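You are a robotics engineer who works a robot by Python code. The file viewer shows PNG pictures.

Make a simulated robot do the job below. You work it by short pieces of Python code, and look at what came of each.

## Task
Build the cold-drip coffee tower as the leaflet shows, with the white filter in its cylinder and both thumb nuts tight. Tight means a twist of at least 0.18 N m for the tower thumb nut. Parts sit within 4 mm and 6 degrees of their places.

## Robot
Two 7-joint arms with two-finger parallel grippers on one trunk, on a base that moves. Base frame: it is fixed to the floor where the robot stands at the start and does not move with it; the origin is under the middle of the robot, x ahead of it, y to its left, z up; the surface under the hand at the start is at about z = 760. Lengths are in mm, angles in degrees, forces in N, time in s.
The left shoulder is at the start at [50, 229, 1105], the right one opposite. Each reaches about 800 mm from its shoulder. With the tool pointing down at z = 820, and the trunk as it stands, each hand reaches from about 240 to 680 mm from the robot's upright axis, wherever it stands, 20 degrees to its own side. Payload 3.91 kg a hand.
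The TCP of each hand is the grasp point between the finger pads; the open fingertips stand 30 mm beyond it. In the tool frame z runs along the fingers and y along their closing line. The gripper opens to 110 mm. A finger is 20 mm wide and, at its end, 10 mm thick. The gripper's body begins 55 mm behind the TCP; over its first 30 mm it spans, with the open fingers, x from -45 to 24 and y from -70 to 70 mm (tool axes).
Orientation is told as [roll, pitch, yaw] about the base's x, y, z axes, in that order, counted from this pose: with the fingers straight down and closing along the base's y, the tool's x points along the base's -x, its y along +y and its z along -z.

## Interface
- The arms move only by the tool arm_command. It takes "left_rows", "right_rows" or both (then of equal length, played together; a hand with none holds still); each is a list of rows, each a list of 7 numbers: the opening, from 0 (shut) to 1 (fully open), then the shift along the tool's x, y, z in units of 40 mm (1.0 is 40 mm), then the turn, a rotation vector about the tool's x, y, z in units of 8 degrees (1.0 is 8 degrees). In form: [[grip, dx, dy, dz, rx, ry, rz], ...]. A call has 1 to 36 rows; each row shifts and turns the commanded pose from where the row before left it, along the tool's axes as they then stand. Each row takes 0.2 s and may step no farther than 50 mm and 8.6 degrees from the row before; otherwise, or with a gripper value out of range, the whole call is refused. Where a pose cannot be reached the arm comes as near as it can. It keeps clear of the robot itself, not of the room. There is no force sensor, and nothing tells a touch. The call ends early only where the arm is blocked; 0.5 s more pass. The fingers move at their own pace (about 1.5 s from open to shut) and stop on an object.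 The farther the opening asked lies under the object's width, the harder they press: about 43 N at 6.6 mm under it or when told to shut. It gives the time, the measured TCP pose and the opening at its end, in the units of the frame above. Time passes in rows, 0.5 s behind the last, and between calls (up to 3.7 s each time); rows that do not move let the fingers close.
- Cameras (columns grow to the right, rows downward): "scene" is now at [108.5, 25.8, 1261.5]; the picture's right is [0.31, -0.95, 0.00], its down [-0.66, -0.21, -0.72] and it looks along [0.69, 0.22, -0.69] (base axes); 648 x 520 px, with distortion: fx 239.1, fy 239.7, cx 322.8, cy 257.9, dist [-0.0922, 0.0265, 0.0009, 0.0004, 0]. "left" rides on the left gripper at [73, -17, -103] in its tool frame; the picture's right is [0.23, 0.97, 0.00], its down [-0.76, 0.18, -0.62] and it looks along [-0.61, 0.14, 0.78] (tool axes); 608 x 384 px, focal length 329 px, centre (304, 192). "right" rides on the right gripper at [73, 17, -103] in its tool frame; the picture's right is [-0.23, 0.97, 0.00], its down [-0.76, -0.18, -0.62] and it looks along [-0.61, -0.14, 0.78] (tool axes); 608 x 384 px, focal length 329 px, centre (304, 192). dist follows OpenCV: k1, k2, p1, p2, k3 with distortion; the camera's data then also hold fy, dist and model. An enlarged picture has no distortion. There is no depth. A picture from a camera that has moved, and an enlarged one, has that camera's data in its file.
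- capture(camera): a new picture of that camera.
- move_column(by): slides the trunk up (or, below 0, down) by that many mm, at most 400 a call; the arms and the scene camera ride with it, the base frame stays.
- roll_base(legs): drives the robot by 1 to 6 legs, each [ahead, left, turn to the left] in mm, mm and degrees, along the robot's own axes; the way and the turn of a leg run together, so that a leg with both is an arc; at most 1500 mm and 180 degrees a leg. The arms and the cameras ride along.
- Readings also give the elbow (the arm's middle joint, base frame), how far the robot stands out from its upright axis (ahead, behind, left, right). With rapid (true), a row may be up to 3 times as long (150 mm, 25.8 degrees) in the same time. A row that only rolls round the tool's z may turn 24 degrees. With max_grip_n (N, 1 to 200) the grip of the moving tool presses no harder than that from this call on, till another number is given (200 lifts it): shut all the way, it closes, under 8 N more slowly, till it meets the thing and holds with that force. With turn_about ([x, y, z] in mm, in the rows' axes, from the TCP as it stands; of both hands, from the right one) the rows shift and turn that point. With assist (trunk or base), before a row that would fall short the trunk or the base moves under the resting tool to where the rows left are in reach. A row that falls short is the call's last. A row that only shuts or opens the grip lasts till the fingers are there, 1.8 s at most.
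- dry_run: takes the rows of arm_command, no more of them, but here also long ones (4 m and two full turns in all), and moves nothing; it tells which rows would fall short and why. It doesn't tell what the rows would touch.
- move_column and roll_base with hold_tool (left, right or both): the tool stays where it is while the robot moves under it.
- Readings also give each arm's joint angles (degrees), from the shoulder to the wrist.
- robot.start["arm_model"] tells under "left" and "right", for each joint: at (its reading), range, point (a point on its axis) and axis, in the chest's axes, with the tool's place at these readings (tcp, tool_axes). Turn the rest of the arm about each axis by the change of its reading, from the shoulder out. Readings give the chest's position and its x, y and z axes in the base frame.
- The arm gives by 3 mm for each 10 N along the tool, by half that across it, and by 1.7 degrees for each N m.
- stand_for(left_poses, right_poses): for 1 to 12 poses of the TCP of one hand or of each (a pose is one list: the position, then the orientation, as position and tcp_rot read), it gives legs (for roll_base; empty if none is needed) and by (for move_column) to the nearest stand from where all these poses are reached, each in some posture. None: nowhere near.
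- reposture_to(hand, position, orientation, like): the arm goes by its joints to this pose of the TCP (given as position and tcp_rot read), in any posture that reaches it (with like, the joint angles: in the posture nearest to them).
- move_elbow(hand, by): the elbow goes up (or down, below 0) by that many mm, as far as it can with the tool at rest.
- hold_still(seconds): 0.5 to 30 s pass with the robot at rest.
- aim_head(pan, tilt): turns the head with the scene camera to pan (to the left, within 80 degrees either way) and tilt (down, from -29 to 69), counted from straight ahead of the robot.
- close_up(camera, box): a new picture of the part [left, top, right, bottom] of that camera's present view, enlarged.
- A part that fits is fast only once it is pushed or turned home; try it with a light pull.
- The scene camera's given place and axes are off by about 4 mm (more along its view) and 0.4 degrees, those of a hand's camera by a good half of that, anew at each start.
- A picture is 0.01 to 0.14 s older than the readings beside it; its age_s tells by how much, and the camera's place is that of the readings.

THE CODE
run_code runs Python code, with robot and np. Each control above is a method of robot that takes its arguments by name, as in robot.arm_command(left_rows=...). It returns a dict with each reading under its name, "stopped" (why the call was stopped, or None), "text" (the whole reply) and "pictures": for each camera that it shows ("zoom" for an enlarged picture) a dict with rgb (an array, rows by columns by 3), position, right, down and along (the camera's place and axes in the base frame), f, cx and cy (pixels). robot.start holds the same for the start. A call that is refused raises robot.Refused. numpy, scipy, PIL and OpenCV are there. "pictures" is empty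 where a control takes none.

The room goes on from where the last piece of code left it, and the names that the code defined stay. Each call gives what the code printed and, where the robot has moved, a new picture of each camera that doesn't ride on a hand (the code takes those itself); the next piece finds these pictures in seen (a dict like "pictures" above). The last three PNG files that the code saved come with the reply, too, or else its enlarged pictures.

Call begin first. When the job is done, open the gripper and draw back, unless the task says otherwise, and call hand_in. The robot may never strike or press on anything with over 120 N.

Request:
begin()

```text
The code runs in /workdir/runs/start0.
time_s: 0.0
left_position: [357.6, 349.0, 1028.1]
left_tcp_rot: [-0.1, -0.1, 0.1]
left_finger_gap: 109.8
left_joint angles: [-15.8, 113.9, 25.6, 118.0, 114.1, -86.3, 35.9]
left_elbow: [101.4, 509.1, 1228.8]
right_position: [474.6, -5.4, 1039.3]
right_tcp_rot: [-0.1, 0.0, 0.0]
right_finger_gap: 110.3
right_joint angles: [95.9, 10.7, -75.1, 79.3, -87.1, 106.7, -110.3]
right_elbow: [356.5, -263.8, 1137.6]
trunk travel left (down, up): [-325.0, 178.0]
robot x, y, heading: [2.3, 2.9, 0.0]
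stands out: [519.0, 295.0, 582.0, 334.0]
chest position: [-1.0, 0.6, 1104.5]
chest axes: [[1.0, 0.0, 0.0], [0.0, 1.0, 0.0], [0.0, 0.0, 1.0]]
head pan, tilt: [18.1, 43.6]
at 0 s; pictures: scene
```

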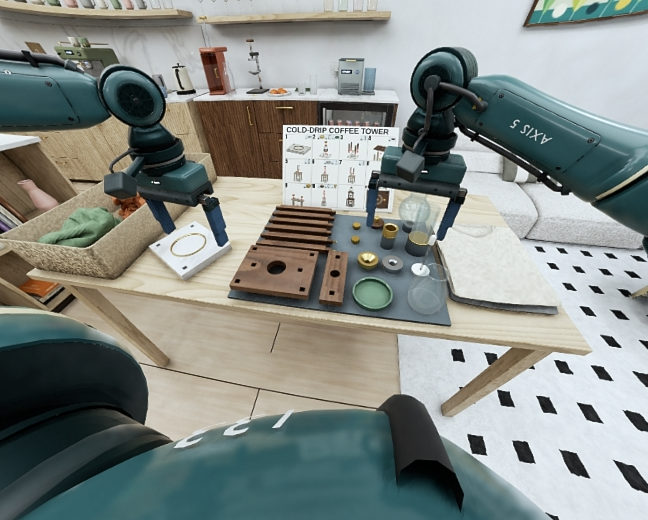

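```python
from PIL import Image
import cv2, os
print(robot.start.keys())
print(robot.start["arm_model"])
def save(p,name):
    Image.fromarray(p['rgb']).save(name)
r=robot.close_up(camera="scene",box=[275,118,405,218]); save(r['pictures']['zoom'],'leaf.png'); print(r['text'])
r=robot.close_up(camera="scene",box=[220,190,460,330]); save(r['pictures']['zoom'],'parts.png')
print({k:v for k,v in r['pictures']['zoom'].items() if k!='rgb'}, r['pictures']['zoom']['rgb'].shape)
```

```text
dict_keys(['stopped', 'text', 'time_s', 'left_position', 'left_tcp_rot', 'left_finger_gap', 'left_joint angles', 'left_elbow', 'right_position', 'right_tcp_rot', 'right_finger_gap', 'right_joint angles', 'right_elbow', 'trunk travel left (down, up)', 'robot x, y, heading', 'stands out', 'chest position', 'chest axes', 'head pan, tilt', 'pictures', 'arm_model'])
{'left': {'at': [-15.77, 113.94, 25.64, 117.99, 114.13, -86.31, 35.9], 'range': [[-66.0, 170.0], [-23.0, 147.0], [-147.0, 147.0], [2.0, 144.0], [-164.0, 164.0], [-115.0, 115.0], [-172.0, 172.0]], 'point': [[50.0, 164.6, 0.0], [50.0, 229.0, 0.0], [60.3, 314.0, 36.3], [103.7, 508.8, 123.8], [192.5, 467.3, 125.8], [357.6, 348.1, 112.9], [357.6, 348.1, 57.9]], 'axis': [[0.0, -1.0, 0.0], [0.9624, 0.0, -0.2718], [-0.1103, -0.914, -0.3905], [0.1924, 0.3659, -0.9106], [-0.8093, 0.5839, 0.0636], [-0.5851, -0.8109, -0.0005], [-0.0009, 0.0, 1.0]], 'slides': [False, False, False, False, False, False, False], 'tcp': [357.8, 348.1, -77.1], 'tool_axes': [[-1.0, -0.0016, -0.0009], [-0.0016, 1.0, 0.0], [0.0009, 0.0, -1.0]]}, 'right': {'at': [95.88, 10.74, -75.11, 79.26, -87.13, 106.74, -110.29], 'range': [[-66.0, 170.0], [-23.0, 147.0], [-147.0, 147.0], [2.0, 144.0], [-164.0, 164.0], [-115.0, 115.0], [-172.0, 172.0]], 'point': [[50.0, -164.6, 0.0], [50.0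, -229.0, 0.0], [140.9, -246.3, 9.4], [356.0, -267.8, 36.7], [406.5, -188.7, 65.3], [474.3, -5.5, 124.1], [474.3, -5.5, 69.1]], 'axis': [[0.0, -1.0, 0.0], [0.1025, 0.0, -0.9947], [0.9773, -0.1863, 0.1007], [-0.1467, -0.2525, 0.9564], [0.3321, 0.8982, 0.288], [-0.9379, 0.3468, 0.0001], [-0.0002, 0.0, -1.0]], 'slides': [False, False, False, False, False, False, False], 'tcp': [474.3, -5.5, -65.9], 'tool_axes': [[-1.0, 0.0, 0.0002], [0.0, 1.0, 0.0], [-0.0002, 0.0, -1.0]]}}
4.80 times; it has an f, cx and cy of its own
{'position': array([ 108.5,   25.8, 1261.5]), 'right': array([ 0.3102, -0.9507,  0.    ]), 'down': array([-0.6555, -0.2139, -0.7243]), 'along': array([ 0.6886,  0.2247, -0.6895]), 'f': 625.8, 'cx': 275.8, 'cy': 254.4, 'age_s': 0.042} (520, 648, 3)
at 0 s; pictures: leaf.png, parts.png
```

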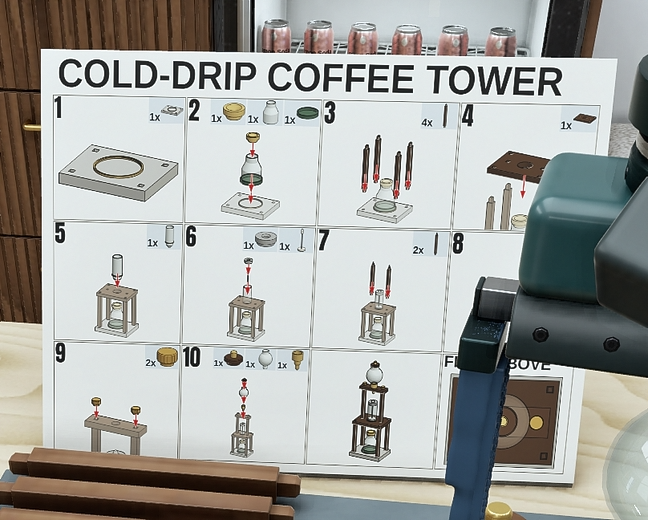

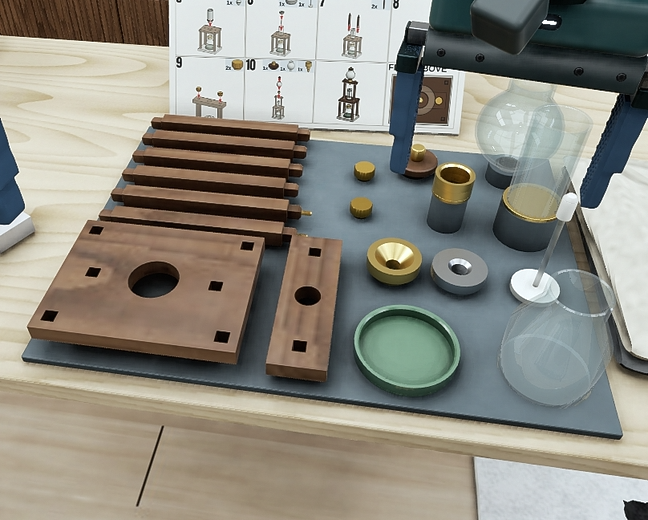

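```python
from scipy.spatial.transform import Rotation as Rot
import time
R0=np.diag([-1.,1,-1])
def rpy2R(rpy): return Rot.from_euler('xyz',rpy,degrees=True).as_matrix()@R0
def R2rpy(R): return Rot.from_matrix(R@R0).as_euler('xyz',degrees=True)
state=dict(robot.start)
def upd(r):
    for k,v in r.items():
        if k not in('pictures','text'): state[k]=v
    if r.get('stopped'): print('STOPPED:',r['stopped'])
    return r
def pose(h): return np.array(state[h+'_position'],float), rpy2R(state[h+'_tcp_rot'])
def cap(c,name=None):
    r=robot.capture(camera=c); p=r['pictures'][c]
    if name: save(p,name)
    return p
def zoom(c,box,name=None):
    r=robot.close_up(camera=c,box=[int(b) for b in box]); p=r['pictures']['zoom']
    if name: save(p,name)
    return p
pl=cap('left','l.png'); pr=cap('right','r.png')
print({k:v for k,v in pl.items() if k!='rgb'})
print({k:v for k,v in seen['scene'].items() if k!='rgb'} if 'seen' in globals() and seen else None)
print({k:v for k,v in robot.start['pictures']['scene'].items() if k!='rgb'})
```

```text
{'position': array([ 285.2,  330.3, 1129.6]), 'right': array([-2.289e-01,  9.734e-01,  2.000e-04]), 'down': array([0.7608, 0.1789, 0.6238]), 'along': array([ 0.6072,  0.1429, -0.7816]), 'f': 328.8, 'cx': 304.0, 'cy': 192.0, 'age_s': 0.032}
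{'position': array([ 108.5,   25.8, 1261.5]), 'right': array([ 0.3102, -0.9507,  0.    ]), 'down': array([-0.6555, -0.2139, -0.7243]), 'along': array([ 0.6886,  0.2247, -0.6895]), 'f': 239.1, 'cx': 322.8, 'cy': 257.9, 'fy': 239.7, 'dist': array([-0.0922,  0.0265,  0.0009,  0.0004,  0.    ]), 'model': 'radial', 'age_s': 0.042}
{'position': array([ 108.5,   25.8, 1261.5]), 'right': array([ 0.3102, -0.9507,  0.    ]), 'down': array([-0.6555, -0.2139, -0.7243]), 'along': array([ 0.6886,  0.2247, -0.6895]), 'f': 239.1, 'cx': 322.8, 'cy': 257.9, 'fy': 239.7, 'dist': array([-0.0922,  0.0265,  0.0009,  0.0004,  0.    ]), 'model': 'radial', 'age_s': 0.042}
at 0 s; pictures: l.png, r.png
```

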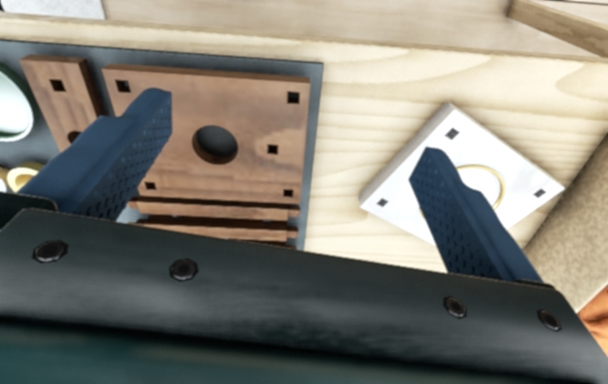

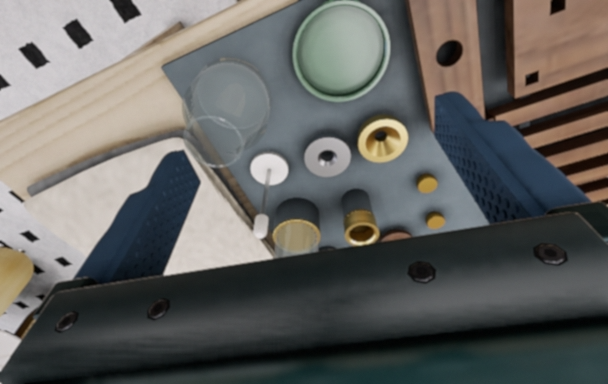

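```python
from scipy.spatial.transform import Slerp
np.set_printoptions(precision=2,suppress=True,linewidth=150)
grip={'left':1.0,'right':1.0}
def mkrows(p0,Ra,wps,g,step=30,rstep=7):
    rows=[]; p=np.array(p0,float); R=Ra.copy()
    for (p1,R1) in wps:
        p1=np.array(p1,float)
        rv=Rot.from_matrix(R.T@R1).as_rotvec()
        n=int(max(1,np.ceil(np.linalg.norm(p1-p)/step),np.ceil(np.degrees(np.linalg.norm(rv))/rstep)))
        dR=Rot.from_rotvec(rv/n).as_matrix(); dp=(p1-p)/n
        for i in range(n):
            d=R.T@dp
            rows.append([g,*(d/40),*(np.degrees(rv/n)/8)])
            R=R@dR
        p=p1
    return [[float(x) for x in r] for r in rows]
def show(h):
    print(h,np.array(state[h+'_position']),np.array(state[h+'_tcp_rot']),'gap',state[h+'_finger_gap'],'q',state[h+'_joint angles'],'t',state['time_s'])
def send(h,rows,**kw):
    r=None
    for i in range(0,len(rows),36):
        r=upd(robot.arm_command(**{h+'_rows':rows[i:i+36]},**kw))
        if r.get('stopped'): break
    return r
def mv(h,p=None,R=None,step=30,rstep=7,quiet=False,**kw):
    p0,Ra=pose(h)
    if p is None: p=p0
    if R is None: R=Ra
    R=np.array(R,float)
    if R.shape==(3,): R=rpy2R(R)
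    r=send(h,mkrows(p0,Ra,[(p,R)],grip[h],step,rstep),**kw)
    if not quiet: show(h)
    return r
r=mv('right',[400,-250,1100],[0,0,0])
print(r['text'])
zoom('scene',[278,120,402,215],'leaf.png')
```

```text
right [ 398.4 -253.  1098.8] [ 0.  -0.1  0.1] gap 110.3 q [115.1, 56.0, -86.6, 107.5, -68.5, 108.2, -124.6] t 2.3
time_s: 2.3
left_position: [357.5, 349.1, 1028.0]
left_tcp_rot: [-0.1, 0.0, 0.1]
left_finger_gap: 109.8
left_joint angles: [-15.8, 113.9, 25.6, 118.0, 114.1, -86.3, 35.9]
left_elbow: [101.4, 509.1, 1228.8]
right_position: [398.4, -253.0, 1098.8]
right_tcp_rot: [0.0, -0.1, 0.1]
right_finger_gap: 110.3
right_joint angles: [115.1, 56.0, -86.6, 107.5, -68.5, 108.2, -124.6]
right_elbow: [221.6, -473.3, 1186.2]
right joints allow a turn about the tool's z of: [310.0, -50.0]
trunk travel left (down, up): [-325.0, 178.0]
robot x, y, heading: [2.3, 2.9, 0.0]
stands out: [444.0, 295.0, 582.0, 538.0]
chest position: [-1.0, 0.7, 1104.6]
chest axes: [[1.0, 0.0, 0.0], [0.0, 1.0, -0.0001], [0.0, 0.0001, 1.0]]
head pan, tilt: [18.1, 43.6]
at 2 s; pictures: scene, leaf.png
```

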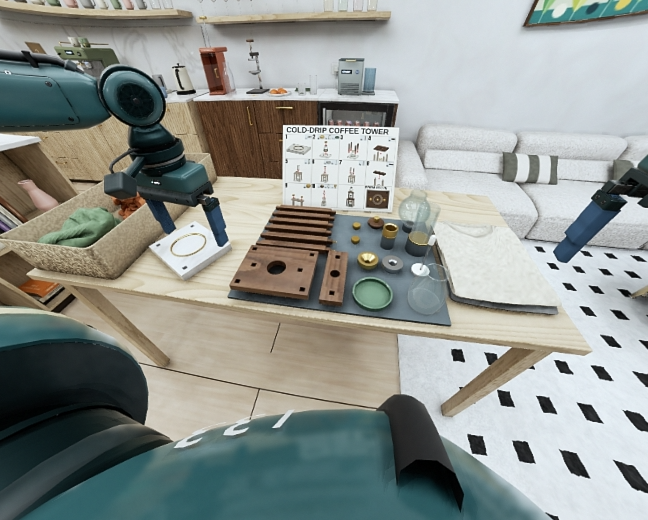

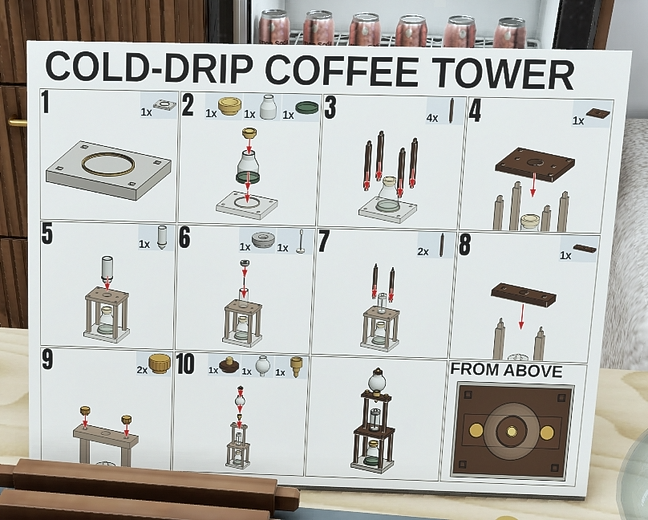

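```python
def ray(p,u,v):
    if 'dist' in p:
        K=np.array([[p['f'],0,p['cx']],[0,p['fy'],p['cy']],[0,0,1]])
        x,y=cv2.undistortPoints(np.array([[[u,v]]],float),K,np.array(p['dist']))[0,0]
    else:
        x=(u-p['cx'])/p['f']; y=(v-p['cy'])/p['f']
    d=np.array(p['along'])+x*np.array(p['right'])+y*np.array(p['down'])
    return np.array(p['position'],float), d/np.linalg.norm(d)
def onz(p,u,v,z):
    o,d=ray(p,u,v); return o+d*(z-o[2])/d[2]
def proj(p,X):
    X=np.array(X,float)-p['position']
    x=X@p['right']; y=X@p['down']; z=X@p['along']
    x=x/z;y=y/z
    if 'dist' in p:
        k1,k2,p1,p2,k3=p['dist']; r2=x*x+y*y; s=1+k1*r2+k2*r2*r2
        x,y=x*s+2*p1*x*y+p2*(r2+2*x*x), y*s+p1*(r2+2*y*y)+2*p2*x*y
        return np.stack([p['cx']+p['f']*x,p['cy']+p['fy']*y],-1)
    return np.stack([p['cx']+p['f']*x,p['cy']+p['f']*y],-1)
def tri(obs):
    A=np.zeros((3,3)); b=np.zeros(3); rs=[]
    for p,u,v in obs:
        o,d=ray(p,u,v); M=np.eye(3)-np.outer(d,d); A+=M; b+=M@o; rs.append((o,M))
    X=np.linalg.solve(A,b)
    return X,[round(float(np.linalg.norm(M@(X-o))),2) for o,M in rs]
s0=seen['scene']
for n,(u,v) in dict(leafL=(282,206),leafR=(394,214),matFL=(228,297),matFR=(451,326),base=(189,250),shelf=(276,272),top=(335,279),coaster=(372,296),carafe=(426,300),filt=(420,270),tblFR=(590,352),tblFL=(28,273),globe=(408,228),cyl=(417,247),valve=(388,245),nut1=(356,227),nut2=(355,241),lid=(375,224),funnel=(368,264),disc=(392,266)).items():
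    print(n,onz(s0,u,v,762))
zoom('scene',[278,130,340,185],'a.png')
zoom('scene',[340,170,402,220],'b.png')
zoom('scene',[345,180,455,320],'c.png')
```

```text
leafL [839.89 434.62 762.  ]
leafR [921.24   6.22 762.  ]
matFL [389.09 379.18 762.  ]
matFR [ 478.71 -175.69  762.  ]
base [508.39 611.68 762.  ]
shelf [510.16 297.99 762.  ]
top [537.26 130.21 762.  ]
coaster [510.45  22.05 762.  ]
carafe [ 540.19 -115.37  762.  ]
filt [646.9  -96.75 762.  ]
tblFR [ 502.59 -484.23  762.  ]
tblFL [ 262.92 1032.04  762.  ]
globe [846.6 -50.4 762. ]
cyl [750.28 -84.64 762.  ]
valve [730.23   6.93 762.  ]
nut1 [793.1  126.47 762.  ]
nut2 [716.31 113.19 762.  ]
lid [832.59  65.39 762.  ]
funnel [624.    53.41 762.  ]
disc [637.82 -15.88 762.  ]
at 2 s; pictures: a.png, b.png, c.png
```

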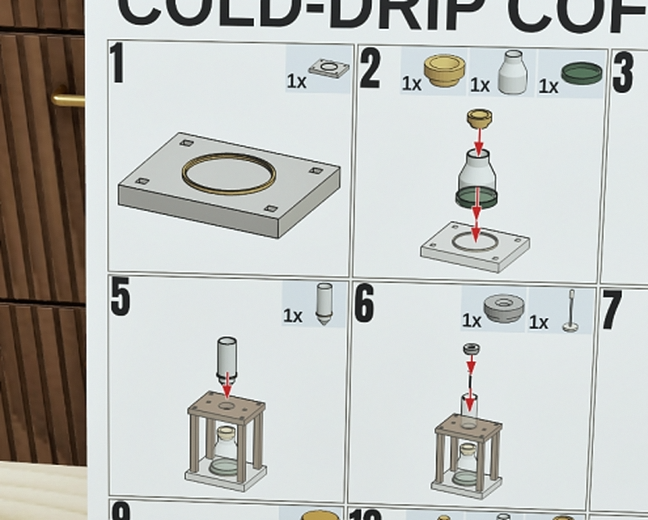

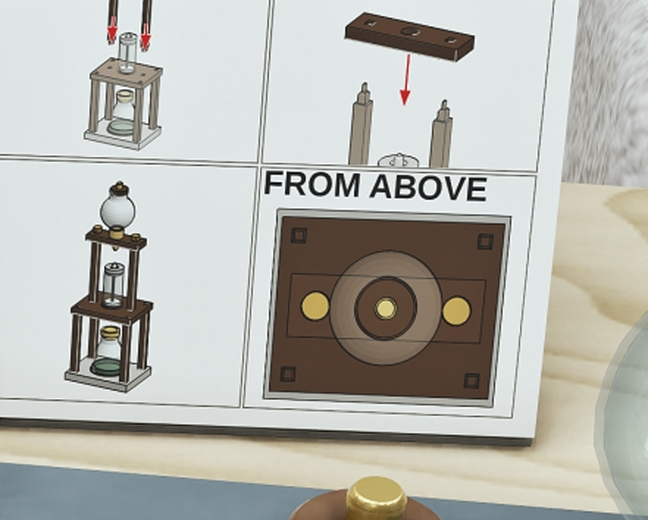

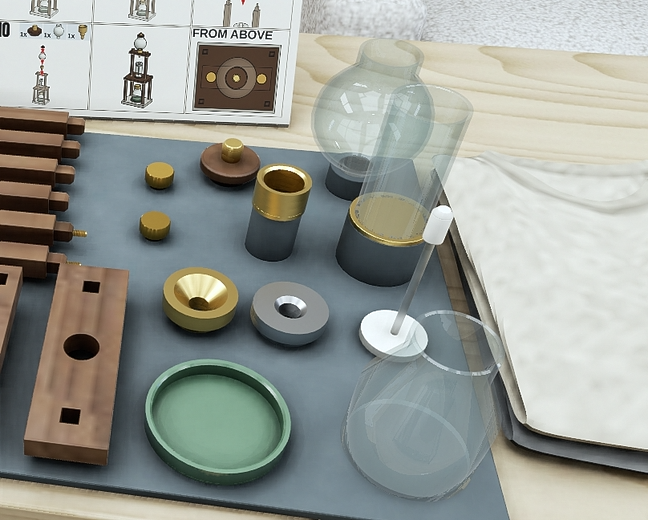

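```python
def dry(h,p,R):
    p0,Ra=pose(h); R=np.array(R,float)
    if R.shape==(3,): R=rpy2R(R)
    rows=mkrows(p0,Ra,[(p,R)],grip[h],45,8)
    r=robot.dry_run(**{h+'_rows':rows[:36]}); print(r['text'])
print(rpy2R([0,-50,0]))
dry('right',[600,120,1030],[0,-45,15])
```

```text
[[-0.64  0.    0.77]
 [ 0.    1.    0.  ]
 [-0.77  0.   -0.64]]
every row is in reach
at 2 s; pictures: scene
```

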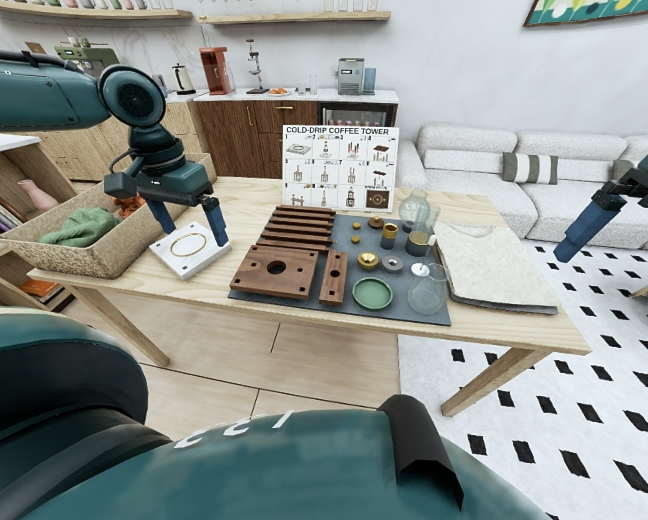

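```python
mv('right',[640,160,1060],[0,-40,20])
p=cap('right'); Image.fromarray(p['rgb'][::-1,::-1]).save('r.png'); print(p['position'],p['along'])
```

```text
right [ 640.4  163.8 1060.1] [  0.1 -39.7  19.5] gap 110.3 q [102.6, -21.8, -91.8, 28.6, -100.4, 63.5, -144.8] t 6.2
[ 518.3  138.  1093.9] [ 0.96  0.19 -0.21]
at 6 s; pictures: scene, r.png
```

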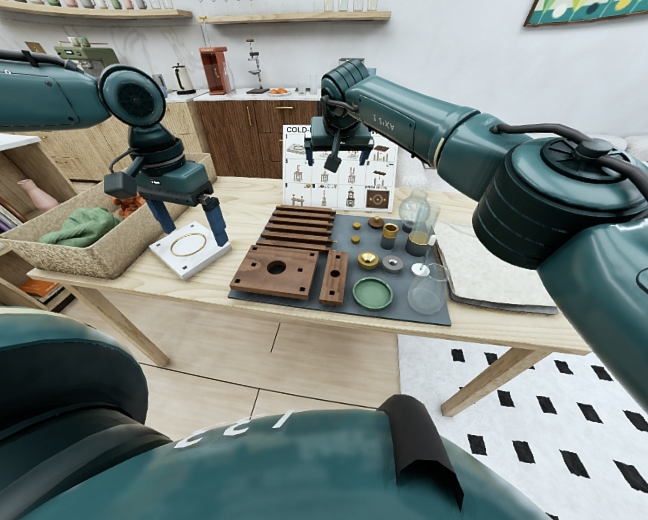

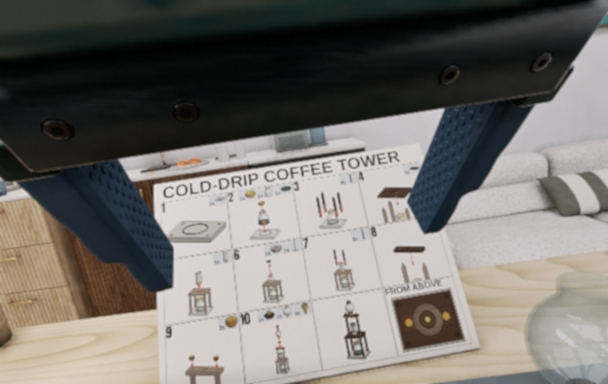

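```python
def zf(c,box,name):
    # box in flipped coords
    l,t,r,b=box
    p=zoom(c,[608-r,384-b,608-l,384-t]); Image.fromarray(p['rgb'][::-1,::-1]).save(name); return p
zf('right',[220,175,370,255],'a.png')
zf('right',[165,235,315,320],'b.png')
zf('right',[230,290,390,384],'c.png')
```

```text
at 6 s; pictures: a.png, b.png, c.png
```

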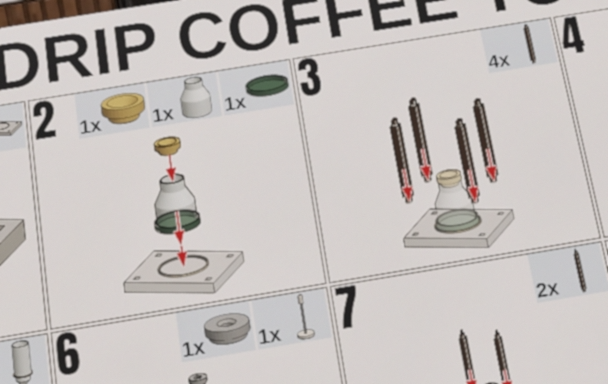

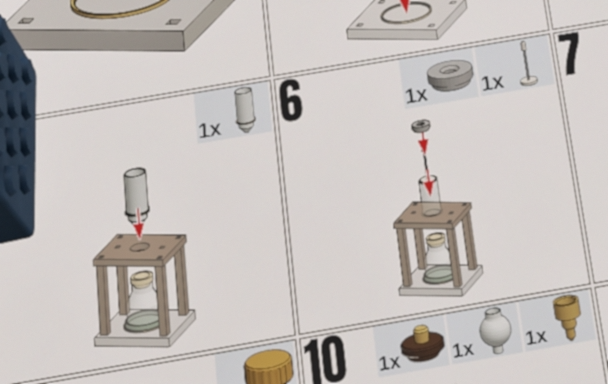

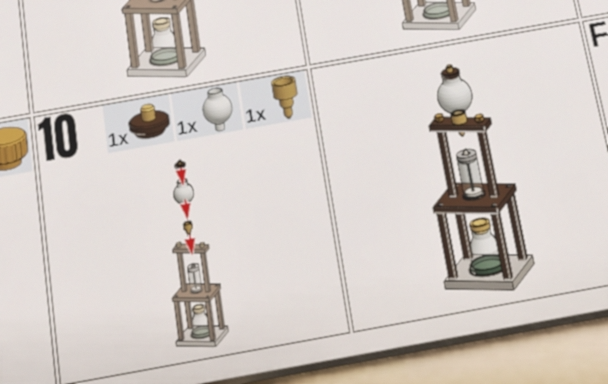

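```python
zf('right',[305,225,455,310],'a.png')
zf('right',[310,295,410,370],'b.png')
zf('right',[160,305,280,384],'c.png')
```

```text
at 6 s; pictures: a.png, b.png, c.png
```

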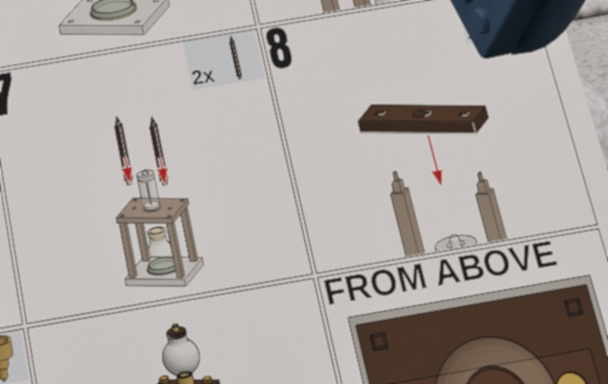

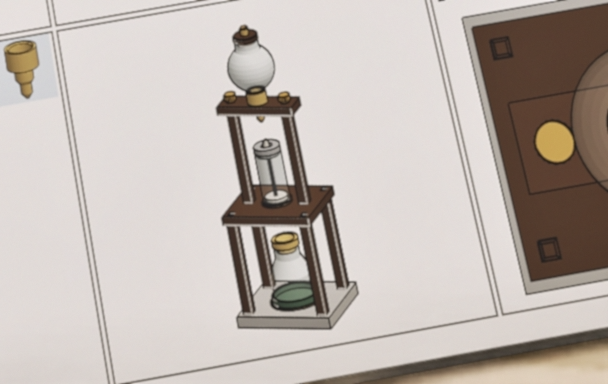

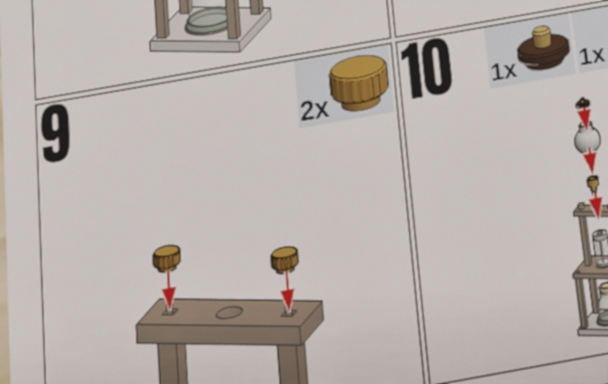

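```python
pics={}
def snap(c,key,fn=None,flip=True):
    r=robot.capture(camera=c); p=r['pictures'][c]
    p['tcp']={h:pose(h) for h in('left','right')}; p['cam']=c
    pics[key]=p
    if fn: save(p,fn)
    return p
mv('right',[640,0,1060],[0,-15,10])
snap('right','r1','a.png')
mv('right',[560,-150,1060],[0,-15,30])
snap('right','r2','b.png')
mv('right',[400,-200,1060],[0,25,10])
snap('right','r3','c.png')
```

```text
right [ 642.4   -0.7 1060.5] [  0.  -15.2  10.3] gap 110.3 q [103.8, -7.4, -88.4, 28.2, -89.8, 88.2, -154.3] t 7.9
right [ 557.7 -150.7 1060.5] [  0.1 -15.   29.7] gap 110.3 q [103.0, 33.4, -84.5, 81.1, -85.9, 89.9, -161.0] t 9.5
right [ 404.2 -202.6 1060.2] [ 0.1 24.9 10.4] gap 110.3 q [115.7, 39.0, -103.0, 91.9, -53.0, 111.3, -135.5] t 11.4
at 11 s; pictures: scene, a.png, b.png, c.png
```

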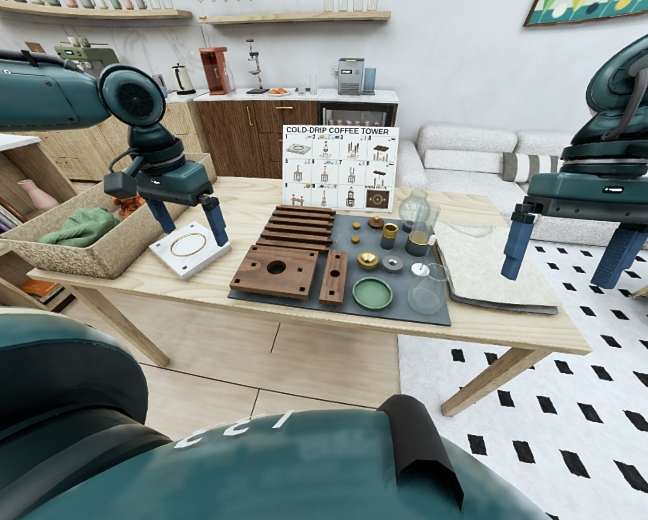

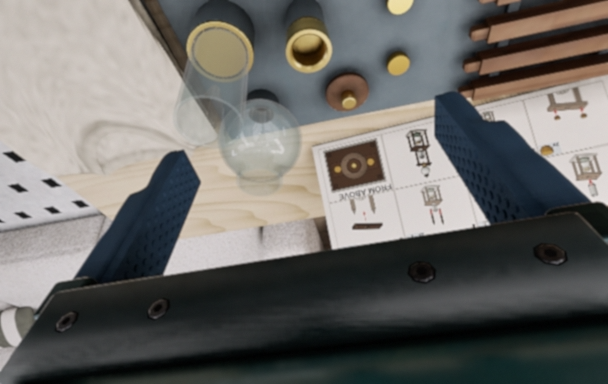

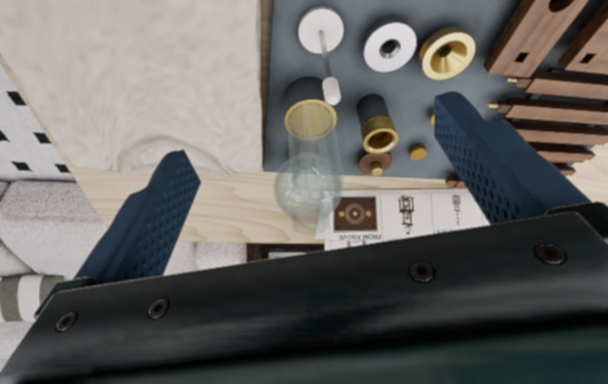

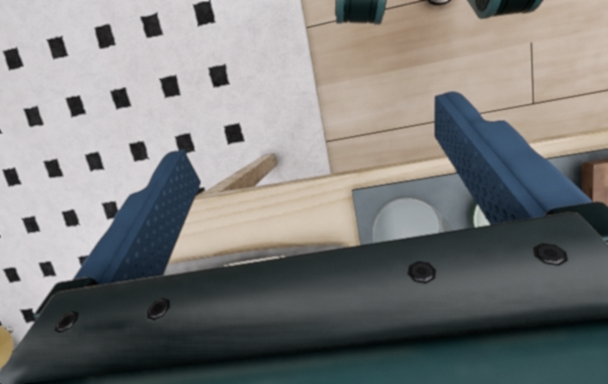

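```python
for i in range(3):
    upd(robot.hold_still(seconds=0.5)); show('right'); print(state['chest position'],state['chest axes'],state['robot x, y, heading'])
mv('right',[400,-200,1060],[0,25,10])
for i in range(2):
    upd(robot.hold_still(seconds=0.5)); show('right')
mv('right',[420,-200,1000],[0,55,10])
for i in range(2):
    upd(robot.hold_still(seconds=0.5)); show('right')
snap('right','r4','c.png')
```

```text
right [ 404.6 -202.3 1060.1] [ 0.1 24.9 10.4] gap 110.3 q [115.6, 38.9, -103.0, 91.8, -53.1, 111.3, -135.6] t 11.9
[-1.0, 0.6, 1104.2] [[1.0, 0.0, 0.0], [0.0, 1.0, 0.0], [0.0, 0.0, 1.0]] [2.3, 2.9, 0.0]
right [ 404.6 -202.3 1060. ] [ 0.  24.9 10.4] gap 110.3 q [115.6, 38.9, -103.0, 91.8, -53.1, 111.3, -135.6] t 12.4
[-1.0, 0.6, 1104.2] [[1.0, 0.0, 0.0], [0.0, 1.0, 0.0], [0.0, 0.0, 1.0]] [2.3, 2.9, 0.0]
right [ 404.6 -202.2 1060. ] [ 0.  24.9 10.4] gap 110.3 q [115.6, 38.9, -103.0, 91.8, -53.1, 111.3, -135.6] t 12.9
[-1.0, 0.6, 1104.2] [[1.0, 0.0, 0.0], [0.0, 1.0, 0.0], [0.0, 0.0, 1.0]] [2.3, 2.9, 0.0]
right [ 397.6 -198.8 1059.6] [-0.1 24.8  9.9] gap 110.3 q [117.1, 39.0, -104.7, 93.2, -51.8, 110.0, -134.8] t 13.4
right [ 397.5 -198.7 1059.7] [-0.1 24.8  9.9] gap 110.3 q [117.1, 39.1, -104.7, 93.2, -51.7, 110.0, -134.8] t 13.9
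right [ 397.5 -198.7 1059.6] [-0.1 24.8  9.9] gap 110.3 q [117.1, 39.1, -104.7, 93.2, -51.8, 110.0, -134.8] t 14.4
right [ 420.2 -199.8  999.7] [ 0.4 55.2 10.1] gap 110.3 q [118.3, 13.3, -146.9, 68.5, -23.8, 115.4, -162.6] t 15.9
right [ 420.2 -199.6  999.6] [ 0.3 55.1 10.1] gap 110.3 q [118.3, 13.4, -146.7, 68.7, -24.0, 115.3, -162.4] t 16.4
right [ 420.1 -199.6  999.6] [ 0.2 55.1 10. ] gap 110.3 q [118.3, 13.4, -146.7, 68.7, -24.0, 115.3, -162.4] t 16.9
at 17 s; pictures: scene, c.png
```

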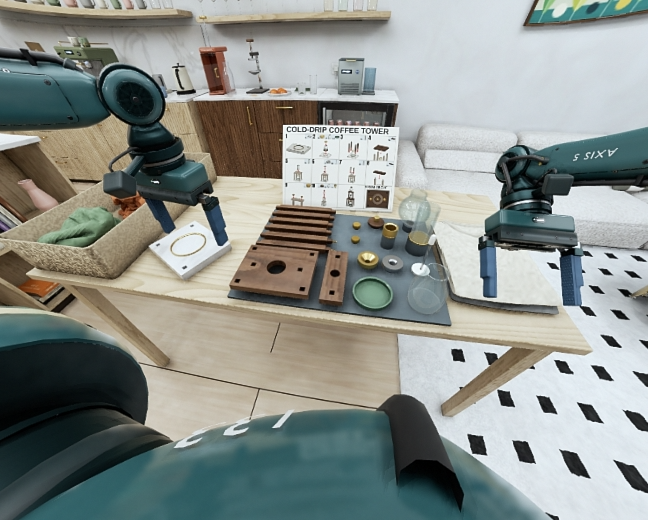

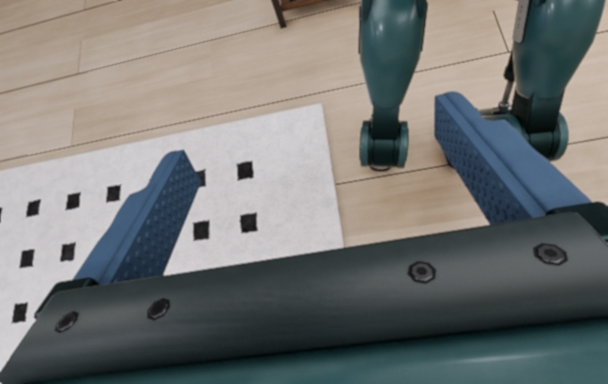

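```python
mv('right',[450,-150,1030],[0,0,10])
p0,Ra=pose('right')
for ax in range(3):
    for d in [1,1,1,-1,-1,-1,-1,-1,1,1]:
        v=np.zeros(3); v[ax]=d*1.0
        r=send('right',[[1.0,*(Ra.T@v/40),0,0,0]])
        print(ax,d,pose('right')[0]-p0,state['right_tcp_rot'])
```

```text
right [ 451.5 -148.9 1030.3] [ 0.2  0.1 10.2] gap 110.3 q [130.2, 32.2, -122.4, 99.7, -57.8, 77.7, -135.9] t 18.9
0 1 [-0.2 -0.3 -0.5] [0.2, 0.2, 10.1]
0 1 [ 1.2 -1.6  0. ] [0.2, 0.2, 10.2]
0 1 [ 2.8 -1.1 -1.2] [0.2, 0.2, 10.2]
0 -1 [ 0.3 -2.1 -1.4] [0.2, 0.2, 10.2]
0 -1 [-0.7 -1.  -0.6] [0.2, 0.2, 10.2]
0 -1 [-0.6 -1.  -0.5] [0.2, 0.2, 10.2]
0 -1 [-1.5 -0.1 -0.3] [0.2, 0.2, 10.2]
0 -1 [-2.7 -0.8 -1.3] [0.2, 0.2, 10.2]
0 1 [-1.6 -0.1 -0.6] [0.2, 0.2, 10.1]
0 1 [-0.6  1.   0.4] [0.2, 0.2, 10.1]
1 1 [-0.7  1.   0.3] [0.2, 0.2, 10.2]
1 1 [-1.   0.3 -0.7] [0.2, 0.2, 10.2]
1 1 [-1.   1.4 -1.1] [0.2, 0.2, 10.2]
1 -1 [-0.9 -0.5 -0.6] [0.2, 0.2, 10.2]
1 -1 [-0.8 -0.6 -1.2] [0.2, 0.2, 10.2]
1 -1 [ 0.2 -1.3 -0.7] [0.2, 0.2, 10.2]
1 -1 [ 0.  -1.1 -1.3] [0.2, 0.2, 10.2]
1 -1 [-1.1 -3.   0.1] [0.2, 0.2, 10.2]
1 1 [-1.4 -2.8 -0.3] [0.2, 0.2, 10.1]
1 1 [-1.  -2.1 -0.3] [0.2, 0.2, 10.2]
2 1 [-0.9 -1.2  0.8] [0.2, 0.2, 10.2]
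2 1 [-1.  -1.8  1.8] [0.2, 0.2, 10.2]
2 1 [-0.9 -1.3  2.3] [0.2, 0.2, 10.2]
2 -1 [-0.9 -0.9  2.5] [0.2, 0.2, 10.2]
2 -1 [-1.4 -0.8  0.6] [0.2, 0.2, 10.2]
2 -1 [-0.8 -1.4 -1.4] [0.2, 0.2, 10.2]
2 -1 [-1.5 -0.3 -2. ] [0.2, 0.2, 10.1]
2 -1 [-2.2 -1.2 -1.7] [0.2, 0.1, 10.2]
2 1 [-1.  -0.8 -2.1] [0.2, 0.1, 10.2]
2 1 [ 0.  -1.1 -0.9] [0.2, 0.1, 10.1]
at 33 s; pictures: scene
```

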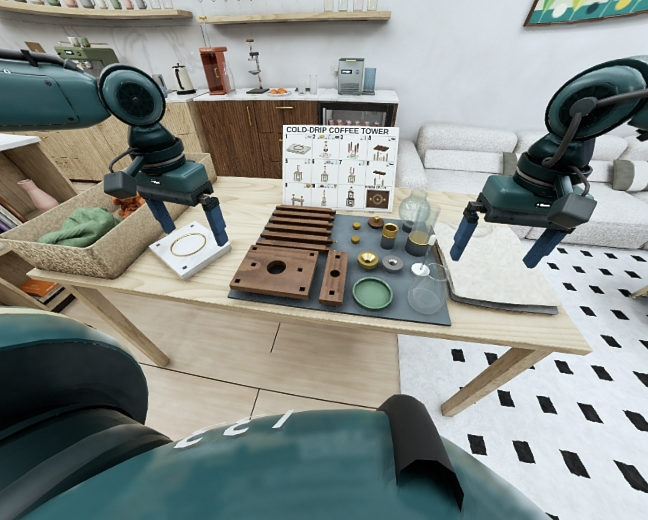

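```python
mv('right',[500,100,950],[0,0,10])
p=snap('right','t0','a.png')
p0,Ra=pose('right')
box=[250,40,400,135]
def gray(p): return cv2.cvtColor(p['rgb'],cv2.COLOR_RGB2GRAY).astype(np.float32)
z0=zoom('right',box,'b.png')
pts=cv2.goodFeaturesToTrack(gray(z0),60,0.02,10)
X=np.array([onz(z0,u,v,775) for u,v in pts[:,0]])
for ax in (1,0):
    for d in [1,1,1,0,-1,-1,-1,-1,0,1]:
        v=np.zeros(3); v[ax]=d*1.0
        r=send('right',[[1.0,*(Ra.T@v/40),0,0,0]])
        z=zoom('right',box)
        q,st,er=cv2.calcOpticalFlowPyrLK(gray(z0).astype(np.uint8),gray(z).astype(np.uint8),pts,None,winSize=(41,41),maxLevel=4)
        Y=np.array([onz(z0,u,v,775) for u,v in q[:,0]])
        print(ax,d,pose('right')[0]-p0,'cam',z['position']-z0['position'],'img',np.median(X-Y,0), state['right_joint angles'])
```

```text
right [500.1 100.4 947.9] [-0.3  0.  10.2] gap 110.3 q [109.8, -12.8, -118.0, 55.6, -55.2, 76.8, -130.8] t 35.2
1 1 [-1.5  0.3  0.6] cam [1.  0.8 0.9] img [0.75 0.95 0.  ] [109.9, -12.8, -117.9, 55.7, -55.2, 76.7, -130.7]
1 1 [1.2 1.8 2. ] cam [0.4 1.5 0.6] img [1.17 2.51 0.  ] [109.8, -13.1, -117.9, 55.2, -55.2, 76.9, -130.9]
1 1 [-2.1  2.9  2.2] cam [-0.4  2.2  0.2] img [1.05 3.76 0.  ] [109.8, -13.2, -117.8, 55.0, -55.1, 77.0, -130.9]
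1 0 [-2.   2.9  2.3] cam [-0.3  2.2  0.2] img [1.23 3.75 0.  ] [109.8, -13.2, -117.8, 55.0, -55.1, 77.0, -130.8]
1 -1 [-0.4  1.5  2.5] cam [-0.2  0.9  2.1] img [1.45 2.61 0.  ] [109.8, -13.1, -117.8, 55.1, -55.2, 77.0, -130.9]
1 -1 [-0.6 -0.3  2.5] cam [ 1.7 -0.3  1.7] img [2.08 1.05 0.  ] [109.9, -12.8, -117.8, 55.4, -55.2, 76.9, -130.9]
1 -1 [-0.8 -1.8  1.9] cam [ 1.2 -1.5  0.8] img [ 1.69 -0.46  0.  ] [110.0, -12.5, -117.8, 56.0, -55.3, 76.8, -130.7]
1 -1 [-1.1 -1.1  1.8] cam [ 1.9 -1.7  1.6] img [ 2.02 -1.4   0.  ] [110.0, -12.4, -117.8, 56.0, -55.3, 76.8, -130.8]
1 0 [-1.1 -1.1  1.8] cam [ 1.9 -1.7  1.6] img [ 1.98 -1.45  0.  ] [110.0, -12.4, -117.8, 56.1, -55.3, 76.8, -130.8]
1 1 [-1.7  0.   2. ] cam [ 1.6 -1.9  2.9] img [ 1.92 -0.54  0.  ] [110.0, -12.5, -117.8, 55.9, -55.3, 76.8, -130.8]
0 1 [ 0.3 -1.2  1.3] cam [ 1.  -0.2  0.7] img [ 2.11 -0.09  0.  ] [109.8, -12.7, -117.8, 55.5, -55.3, 76.9, -131.0]
0 1 [ 0.6 -0.1  2. ] cam [ 2.9 -0.5  1.2] img [ 4.   -0.11  0.  ] [109.8, -12.8, -117.8, 55.1, -55.3, 77.1, -131.2]
0 1 [0.4 0.  1.9] cam [ 2.8 -0.5  1.1] img [3.65 0.1  0.  ] [109.7, -12.8, -117.8, 55.1, -55.3, 77.1, -131.2]
0 0 [0.4 0.  1.9] cam [ 2.8 -0.5  1.1] img [3.59 0.21 0.  ] [109.7, -12.8, -117.8, 55.1, -55.3, 77.1, -131.2]
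0 -1 [0.4 0.  1.9] cam [ 2.8 -0.5  1.1] img [ 3.61 -0.04  0.  ] [109.7, -12.8, -117.8, 55.1, -55.3, 77.1, -131.2]
0 -1 [-0.6 -1.7  3.2] cam [ 1.8 -1.1  0.3] img [ 2.53 -0.19  0.  ] [109.9, -12.6, -117.7, 55.5, -55.3, 76.9, -130.9]
0 -1 [-0.9 -2.   2.8] cam [ 1.4 -1.4 -0.2] img [ 2.13 -0.57  0.  ] [109.9, -12.5, -117.8, 55.8, -55.4, 76.8, -130.8]
0 -1 [-1.9 -0.3  2.4] cam [ 0.8 -2.6  1.6] img [ 0.83 -0.59  0.  ] [110.0, -12.4, -117.7, 56.2, -55.4, 76.7, -130.6]
0 0 [-1.8 -0.3  2.5] cam [ 0.9 -2.6  1.7] img [ 1.02 -0.56  0.  ] [110.0, -12.4, -117.7, 56.2, -55.4, 76.7, -130.6]
0 1 [-1.8 -0.4  2.5] cam [ 0.9 -2.7  1.7] img [ 1.03 -0.63  0.  ] [110.0, -12.4, -117.7, 56.2, -55.4, 76.7, -130.6]
at 44 s; pictures: scene, a.png, b.png
```

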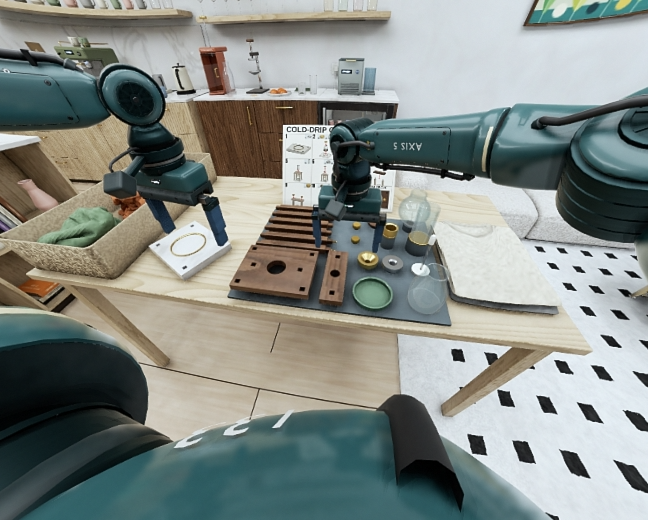

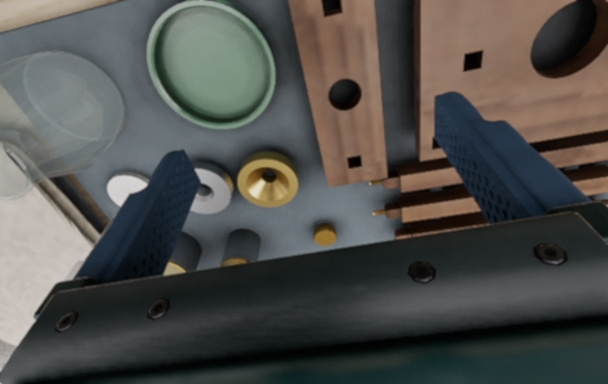

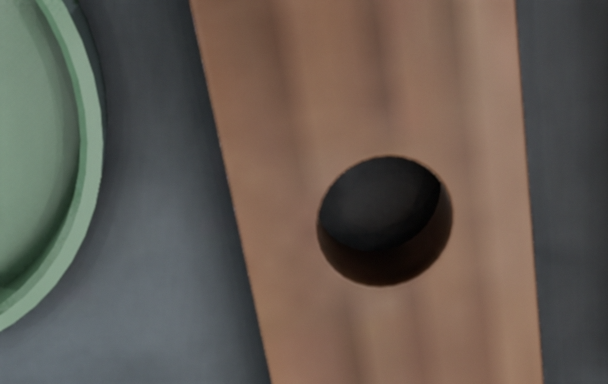

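```python
cmd={}; cn={}
def resetcmd(h):
    p,R=pose(h); cmd[h]=[p.copy(),R.copy()]; cn[h]=1
def fuse(h,gmin=0.12):
    p,R=pose(h); cn[h]+=1; g=max(1/cn[h],gmin)
    cmd[h][0]=cmd[h][0]+g*(p-cmd[h][0])
    cmd[h][1]=Rot.from_rotvec(g*Rot.from_matrix(R@cmd[h][1].T).as_rotvec()).as_matrix()@cmd[h][1]
def err(h):
    p,R=pose(h)
    return p-cmd[h][0], np.degrees(Rot.from_matrix(R@cmd[h][1].T).as_rotvec())
def asR(R):
    R=np.array(R,float)
    return rpy2R(R) if R.shape==(3,) else R
def show(h):
    e,er=err(h)
    print(h,'cmd',cmd[h][0].round(1),R2rpy(cmd[h][1]).round(1),'err',e.round(1),er.round(1),'gap',state[h+'_finger_gap'],'q',[int(round(a)) for a in state[h+'_joint angles']],'t',state['time_s'])
class Stop(Exception): pass
def go(h,wps,step=30,rstep=7,free=True,quiet=False,pause=0,**kw):
    w=[]; p,R=cmd[h]
    for a,b in wps:
        p=p if a is None else np.array(a,float); R=R if b is None else asR(b); w.append((p,R))
    rows=mkrows(cmd[h][0],cmd[h][1],w,grip[h],step,rstep)+[[grip[h],0,0,0,0,0,0]]*pause
    r=send(h,rows,**kw)
    cmd[h]=[p.copy(),R.copy()]
    if r.get('stopped'):
        show(h); print(r['text']); resetcmd(h); raise Stop(r['stopped'])
    e,er=err(h)
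    if not quiet: show(h)
    if free:
        if np.linalg.norm(e)>6 or np.linalg.norm(er)>2:
            print('LARGE ERR',e,er); print(r['text']); raise Stop('err')
        fuse(h)
    return r
def mv(h,p=None,R=None,**kw): return go(h,[(p,R)],**kw)
def rel(h,d,**kw): return go(h,[(cmd[h][0]+np.array(d,float),None)],**kw)
def dry(h,*wps):
    w=[]; p,R=cmd[h]
    for a,b in wps:
        p=p if a is None else np.array(a,float); R=R if b is None else asR(b); w.append((p,R))
    rows=mkrows(cmd[h][0],cmd[h][1],w,grip[h],100,20)
    r=robot.dry_run(**{h+'_rows':rows}); print(len(rows),'rows:',r['text']); return r
def snap(c,key=None,fn=None):
    r=robot.capture(camera=c); p=r['pictures'][c]
    tag(p,c)
    if key: pics[key]=p
    if fn: save(p,fn)
    return p
def tag(p,c):
    p['meas']={h:pose(h) for h in('left','right')}; p['cmd']={h:(cmd[h][0].copy(),cmd[h][1].copy()) for h in cmd}; p['cam']=c
    p['q']={h:list(state[h+'_joint angles']) for h in cmd}
resetcmd('left'); resetcmd('right')
mv('right',[450,-150,1030],[0,0,10])
dry('left',([480,250,1050],[0,0,-90]),(None,[0,0,-160]),(None,[0,-25,-160]))
dry('left',([480,250,1050],[0,0,90]),(None,[0,0,200]),(None,[0,-25,200]))
print(onz(pics['r4'],384,165,20))
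```

```text
right cmd [ 450. -150. 1030.] [ 0.  0. 10.] err [-0.9 -0.2 -1.7] [-0.2 -0.   0.2] gap 110.3 q [130, 32, -123, 100, -58, 78, -136] t 45.8
11 rows: every row is in reach
13 rows: left hand would fall short: row 8, 9, 10, 11, 12, 13 (row 8: joint 2, 7 at its end (1 is at the shoulder); short by 2.0 mm and 3.0 degrees; another posture of the arm reaches the last pose; with assist the robot looks for a place from which the rows are in reach)
[  54.64 -115.96   20.  ]
at 46 s; pictures: scene
```

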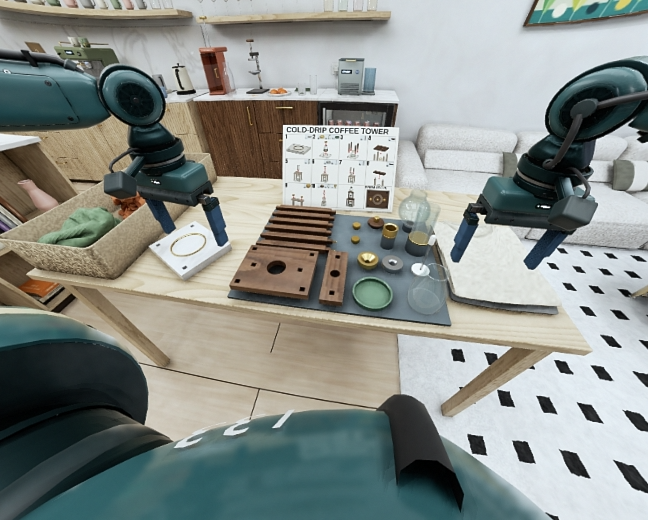

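```python
go('left',[([480,250,1050],[0,0,-90]),(None,[0,0,-160]),(None,[0,-25,-160])])
snap('left','body','a.png')
mv('left',[480,400,1000],[0,-30,-130])
snap('left','body2','b.png')
```

```text
left cmd [ 480.  250. 1050.] [  -0.  -25. -160.] err [-1.  -1.3  0.7] [-0.   0.1 -0.1] gap 109.8 q [-61, 143, 62, 71, 134, -105, -130] t 51.8
left cmd [ 480.  400. 1000.] [   0.  -30. -130.] err [-0.8 -0.8  1.8] [-0.   0.1  0.1] gap 109.8 q [-62, 130, 48, 59, 139, -102, -128] t 53.4
at 53 s; pictures: scene, a.png, b.png
```

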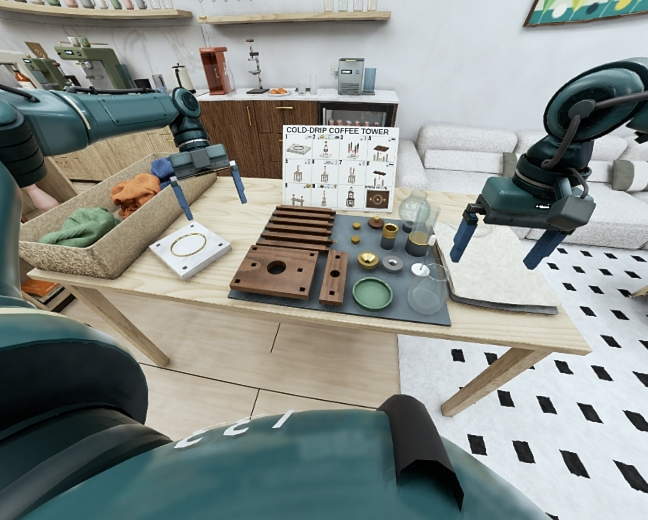

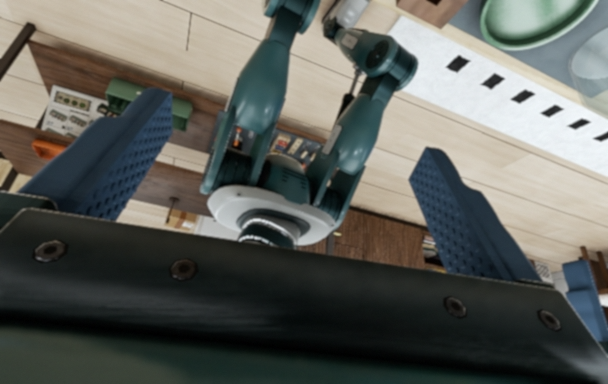

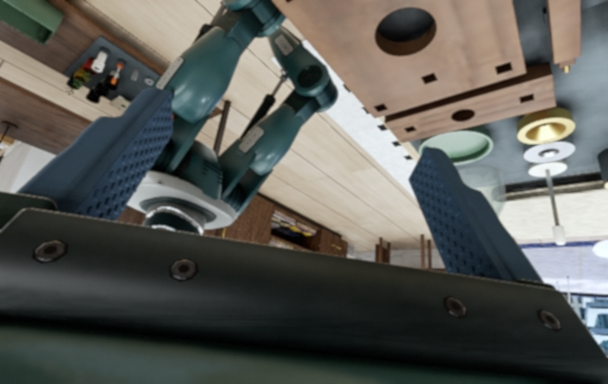

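```python
print(tri([(pics['body'],272,186),(pics['body2'],185,183)]))
go('left',[([400,350,1080],[0,0,-90]),(None,[0,0,0])])
mv('right',[400,-300,1080],[0,0,0])
zA=zoom('scene',[225,225,355,315],'a.png')
def drive(legs,**kw):
    r=upd(robot.roll_base(legs=legs,**kw))
    for h in('left','right'): resetcmd(h)
    print(state['robot x, y, heading'],state['chest position'],state['stands out'],r.get('stopped'))
    return r
r=drive([[0,0,9],[180,150,0]])
print(r['text'])
r=upd(robot.aim_head(pan=0,tilt=55)); print(r['text'])
```

```text
(array([-24.26,  54.06, 788.51]), [10.48, 10.48])
left cmd [ 400.  350. 1080.] [0. 0. 0.] err [ 0.5 -0.3 -0.8] [0.2 0.3 0.1] gap 109.8 q [-16, 129, 23, 104, 126, -84, 26] t 58.0
right cmd [ 400. -300. 1080.] [0. 0. 0.] err [0.5 0.6 0. ] [ 0.3  0.3 -0. ] gap 110.3 q [142, 59, -124, 107, -63, 95, -138] t 59.7
[150.8, 178.9, 9.3] [153.6, 178.0, 1104.1] [450.0, 295.0, 539.0, 557.0] None
time_s: 62.5
left_position: [492.4, 587.3, 1078.3]
left_tcp_rot: [0.2, 0.1, 9.2]
left_finger_gap: 109.8
left_joint angles: [-16.5, 128.9, 23.2, 104.4, 126.5, -83.5, 25.9]
left_elbow: [204.6, 656.3, 1290.9]
right_position: [597.4, -53.7, 1079.4]
right_tcp_rot: [0.2, 0.3, 9.1]
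right_finger_gap: 110.3
right_joint angles: [142.0, 58.6, -124.2, 107.0, -62.6, 94.7, -138.4]
right_elbow: [395.8, -274.0, 1237.3]
trunk travel left (down, up): [-325.0, 178.0]
robot x, y, heading: [150.8, 178.9, 9.3]
stands out: [450.0, 295.0, 539.0, 557.0]
chest position: [153.6, 178.0, 1104.1]
chest axes: [[0.9872, 0.1595, -0.0003], [-0.1595, 0.9872, -0.0002], [0.0003, 0.0003, 1.0]]
head pan, tilt: [18.1, 43.6]
time_s: 63.8
left_position: [492.5, 587.4, 1078.5]
left_tcp_rot: [0.2, 0.1, 9.2]
left_finger_gap: 109.8
left_joint angles: [-16.5, 128.9, 23.2, 104.3, 126.5, -83.5, 25.9]
left_elbow: [200.8, 657.0, 1290.9]
right_position: [597.5, -53.5, 1079.5]
right_tcp_rot: [0.2, 0.3, 9.1]
right_finger_gap: 110.3
right_joint angles: [142.0, 58.6, -124.2, 107.0, -62.6, 94.7, -138.4]
right_elbow: [395.8, -274.0, 1237.3]
trunk travel left (down, up): [-325.0, 178.0]
robot x, y, heading: [151.2, 179.3, 9.3]
stands out: [450.0, 295.0, 539.0, 557.0]
chest position: [153.7, 178.1, 1104.1]
chest axes: [[0.9872, 0.1595, 0.0], [-0.1595, 0.9872, 0.0], [0.0, 0.0, 1.0]]
head pan, tilt: [0.1, 55.1]
at 64 s; pictures: scene, a.png
```

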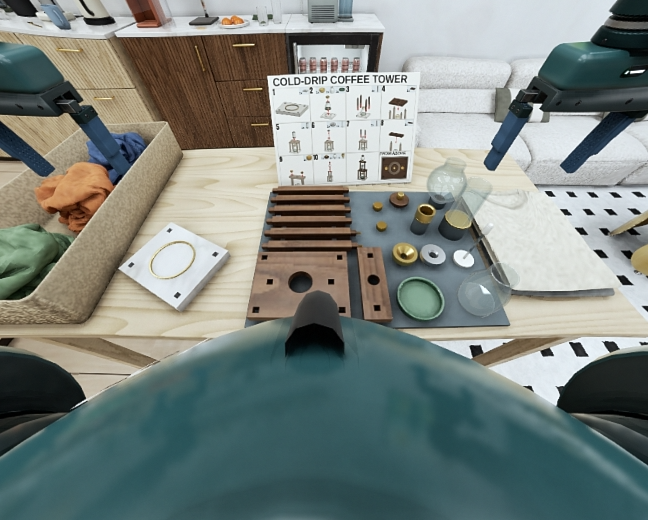

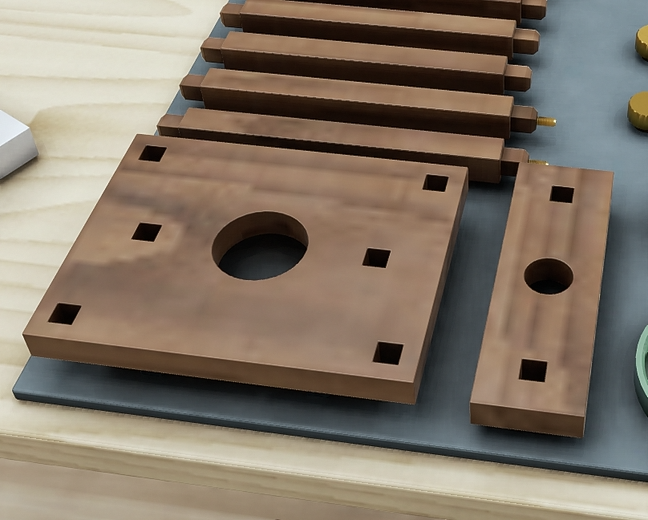

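```python
t=time.time()
zB=zoom('scene',[240,225,400,335],'a.png')
zC=zoom('scene',[110,215,240,319],'b.png')
zD=zoom('scene',[255,170,375,266],'c.png')
print(time.time()-t)
```

```text
5.576170206069946
at 64 s; pictures: a.png, b.png, c.png
```

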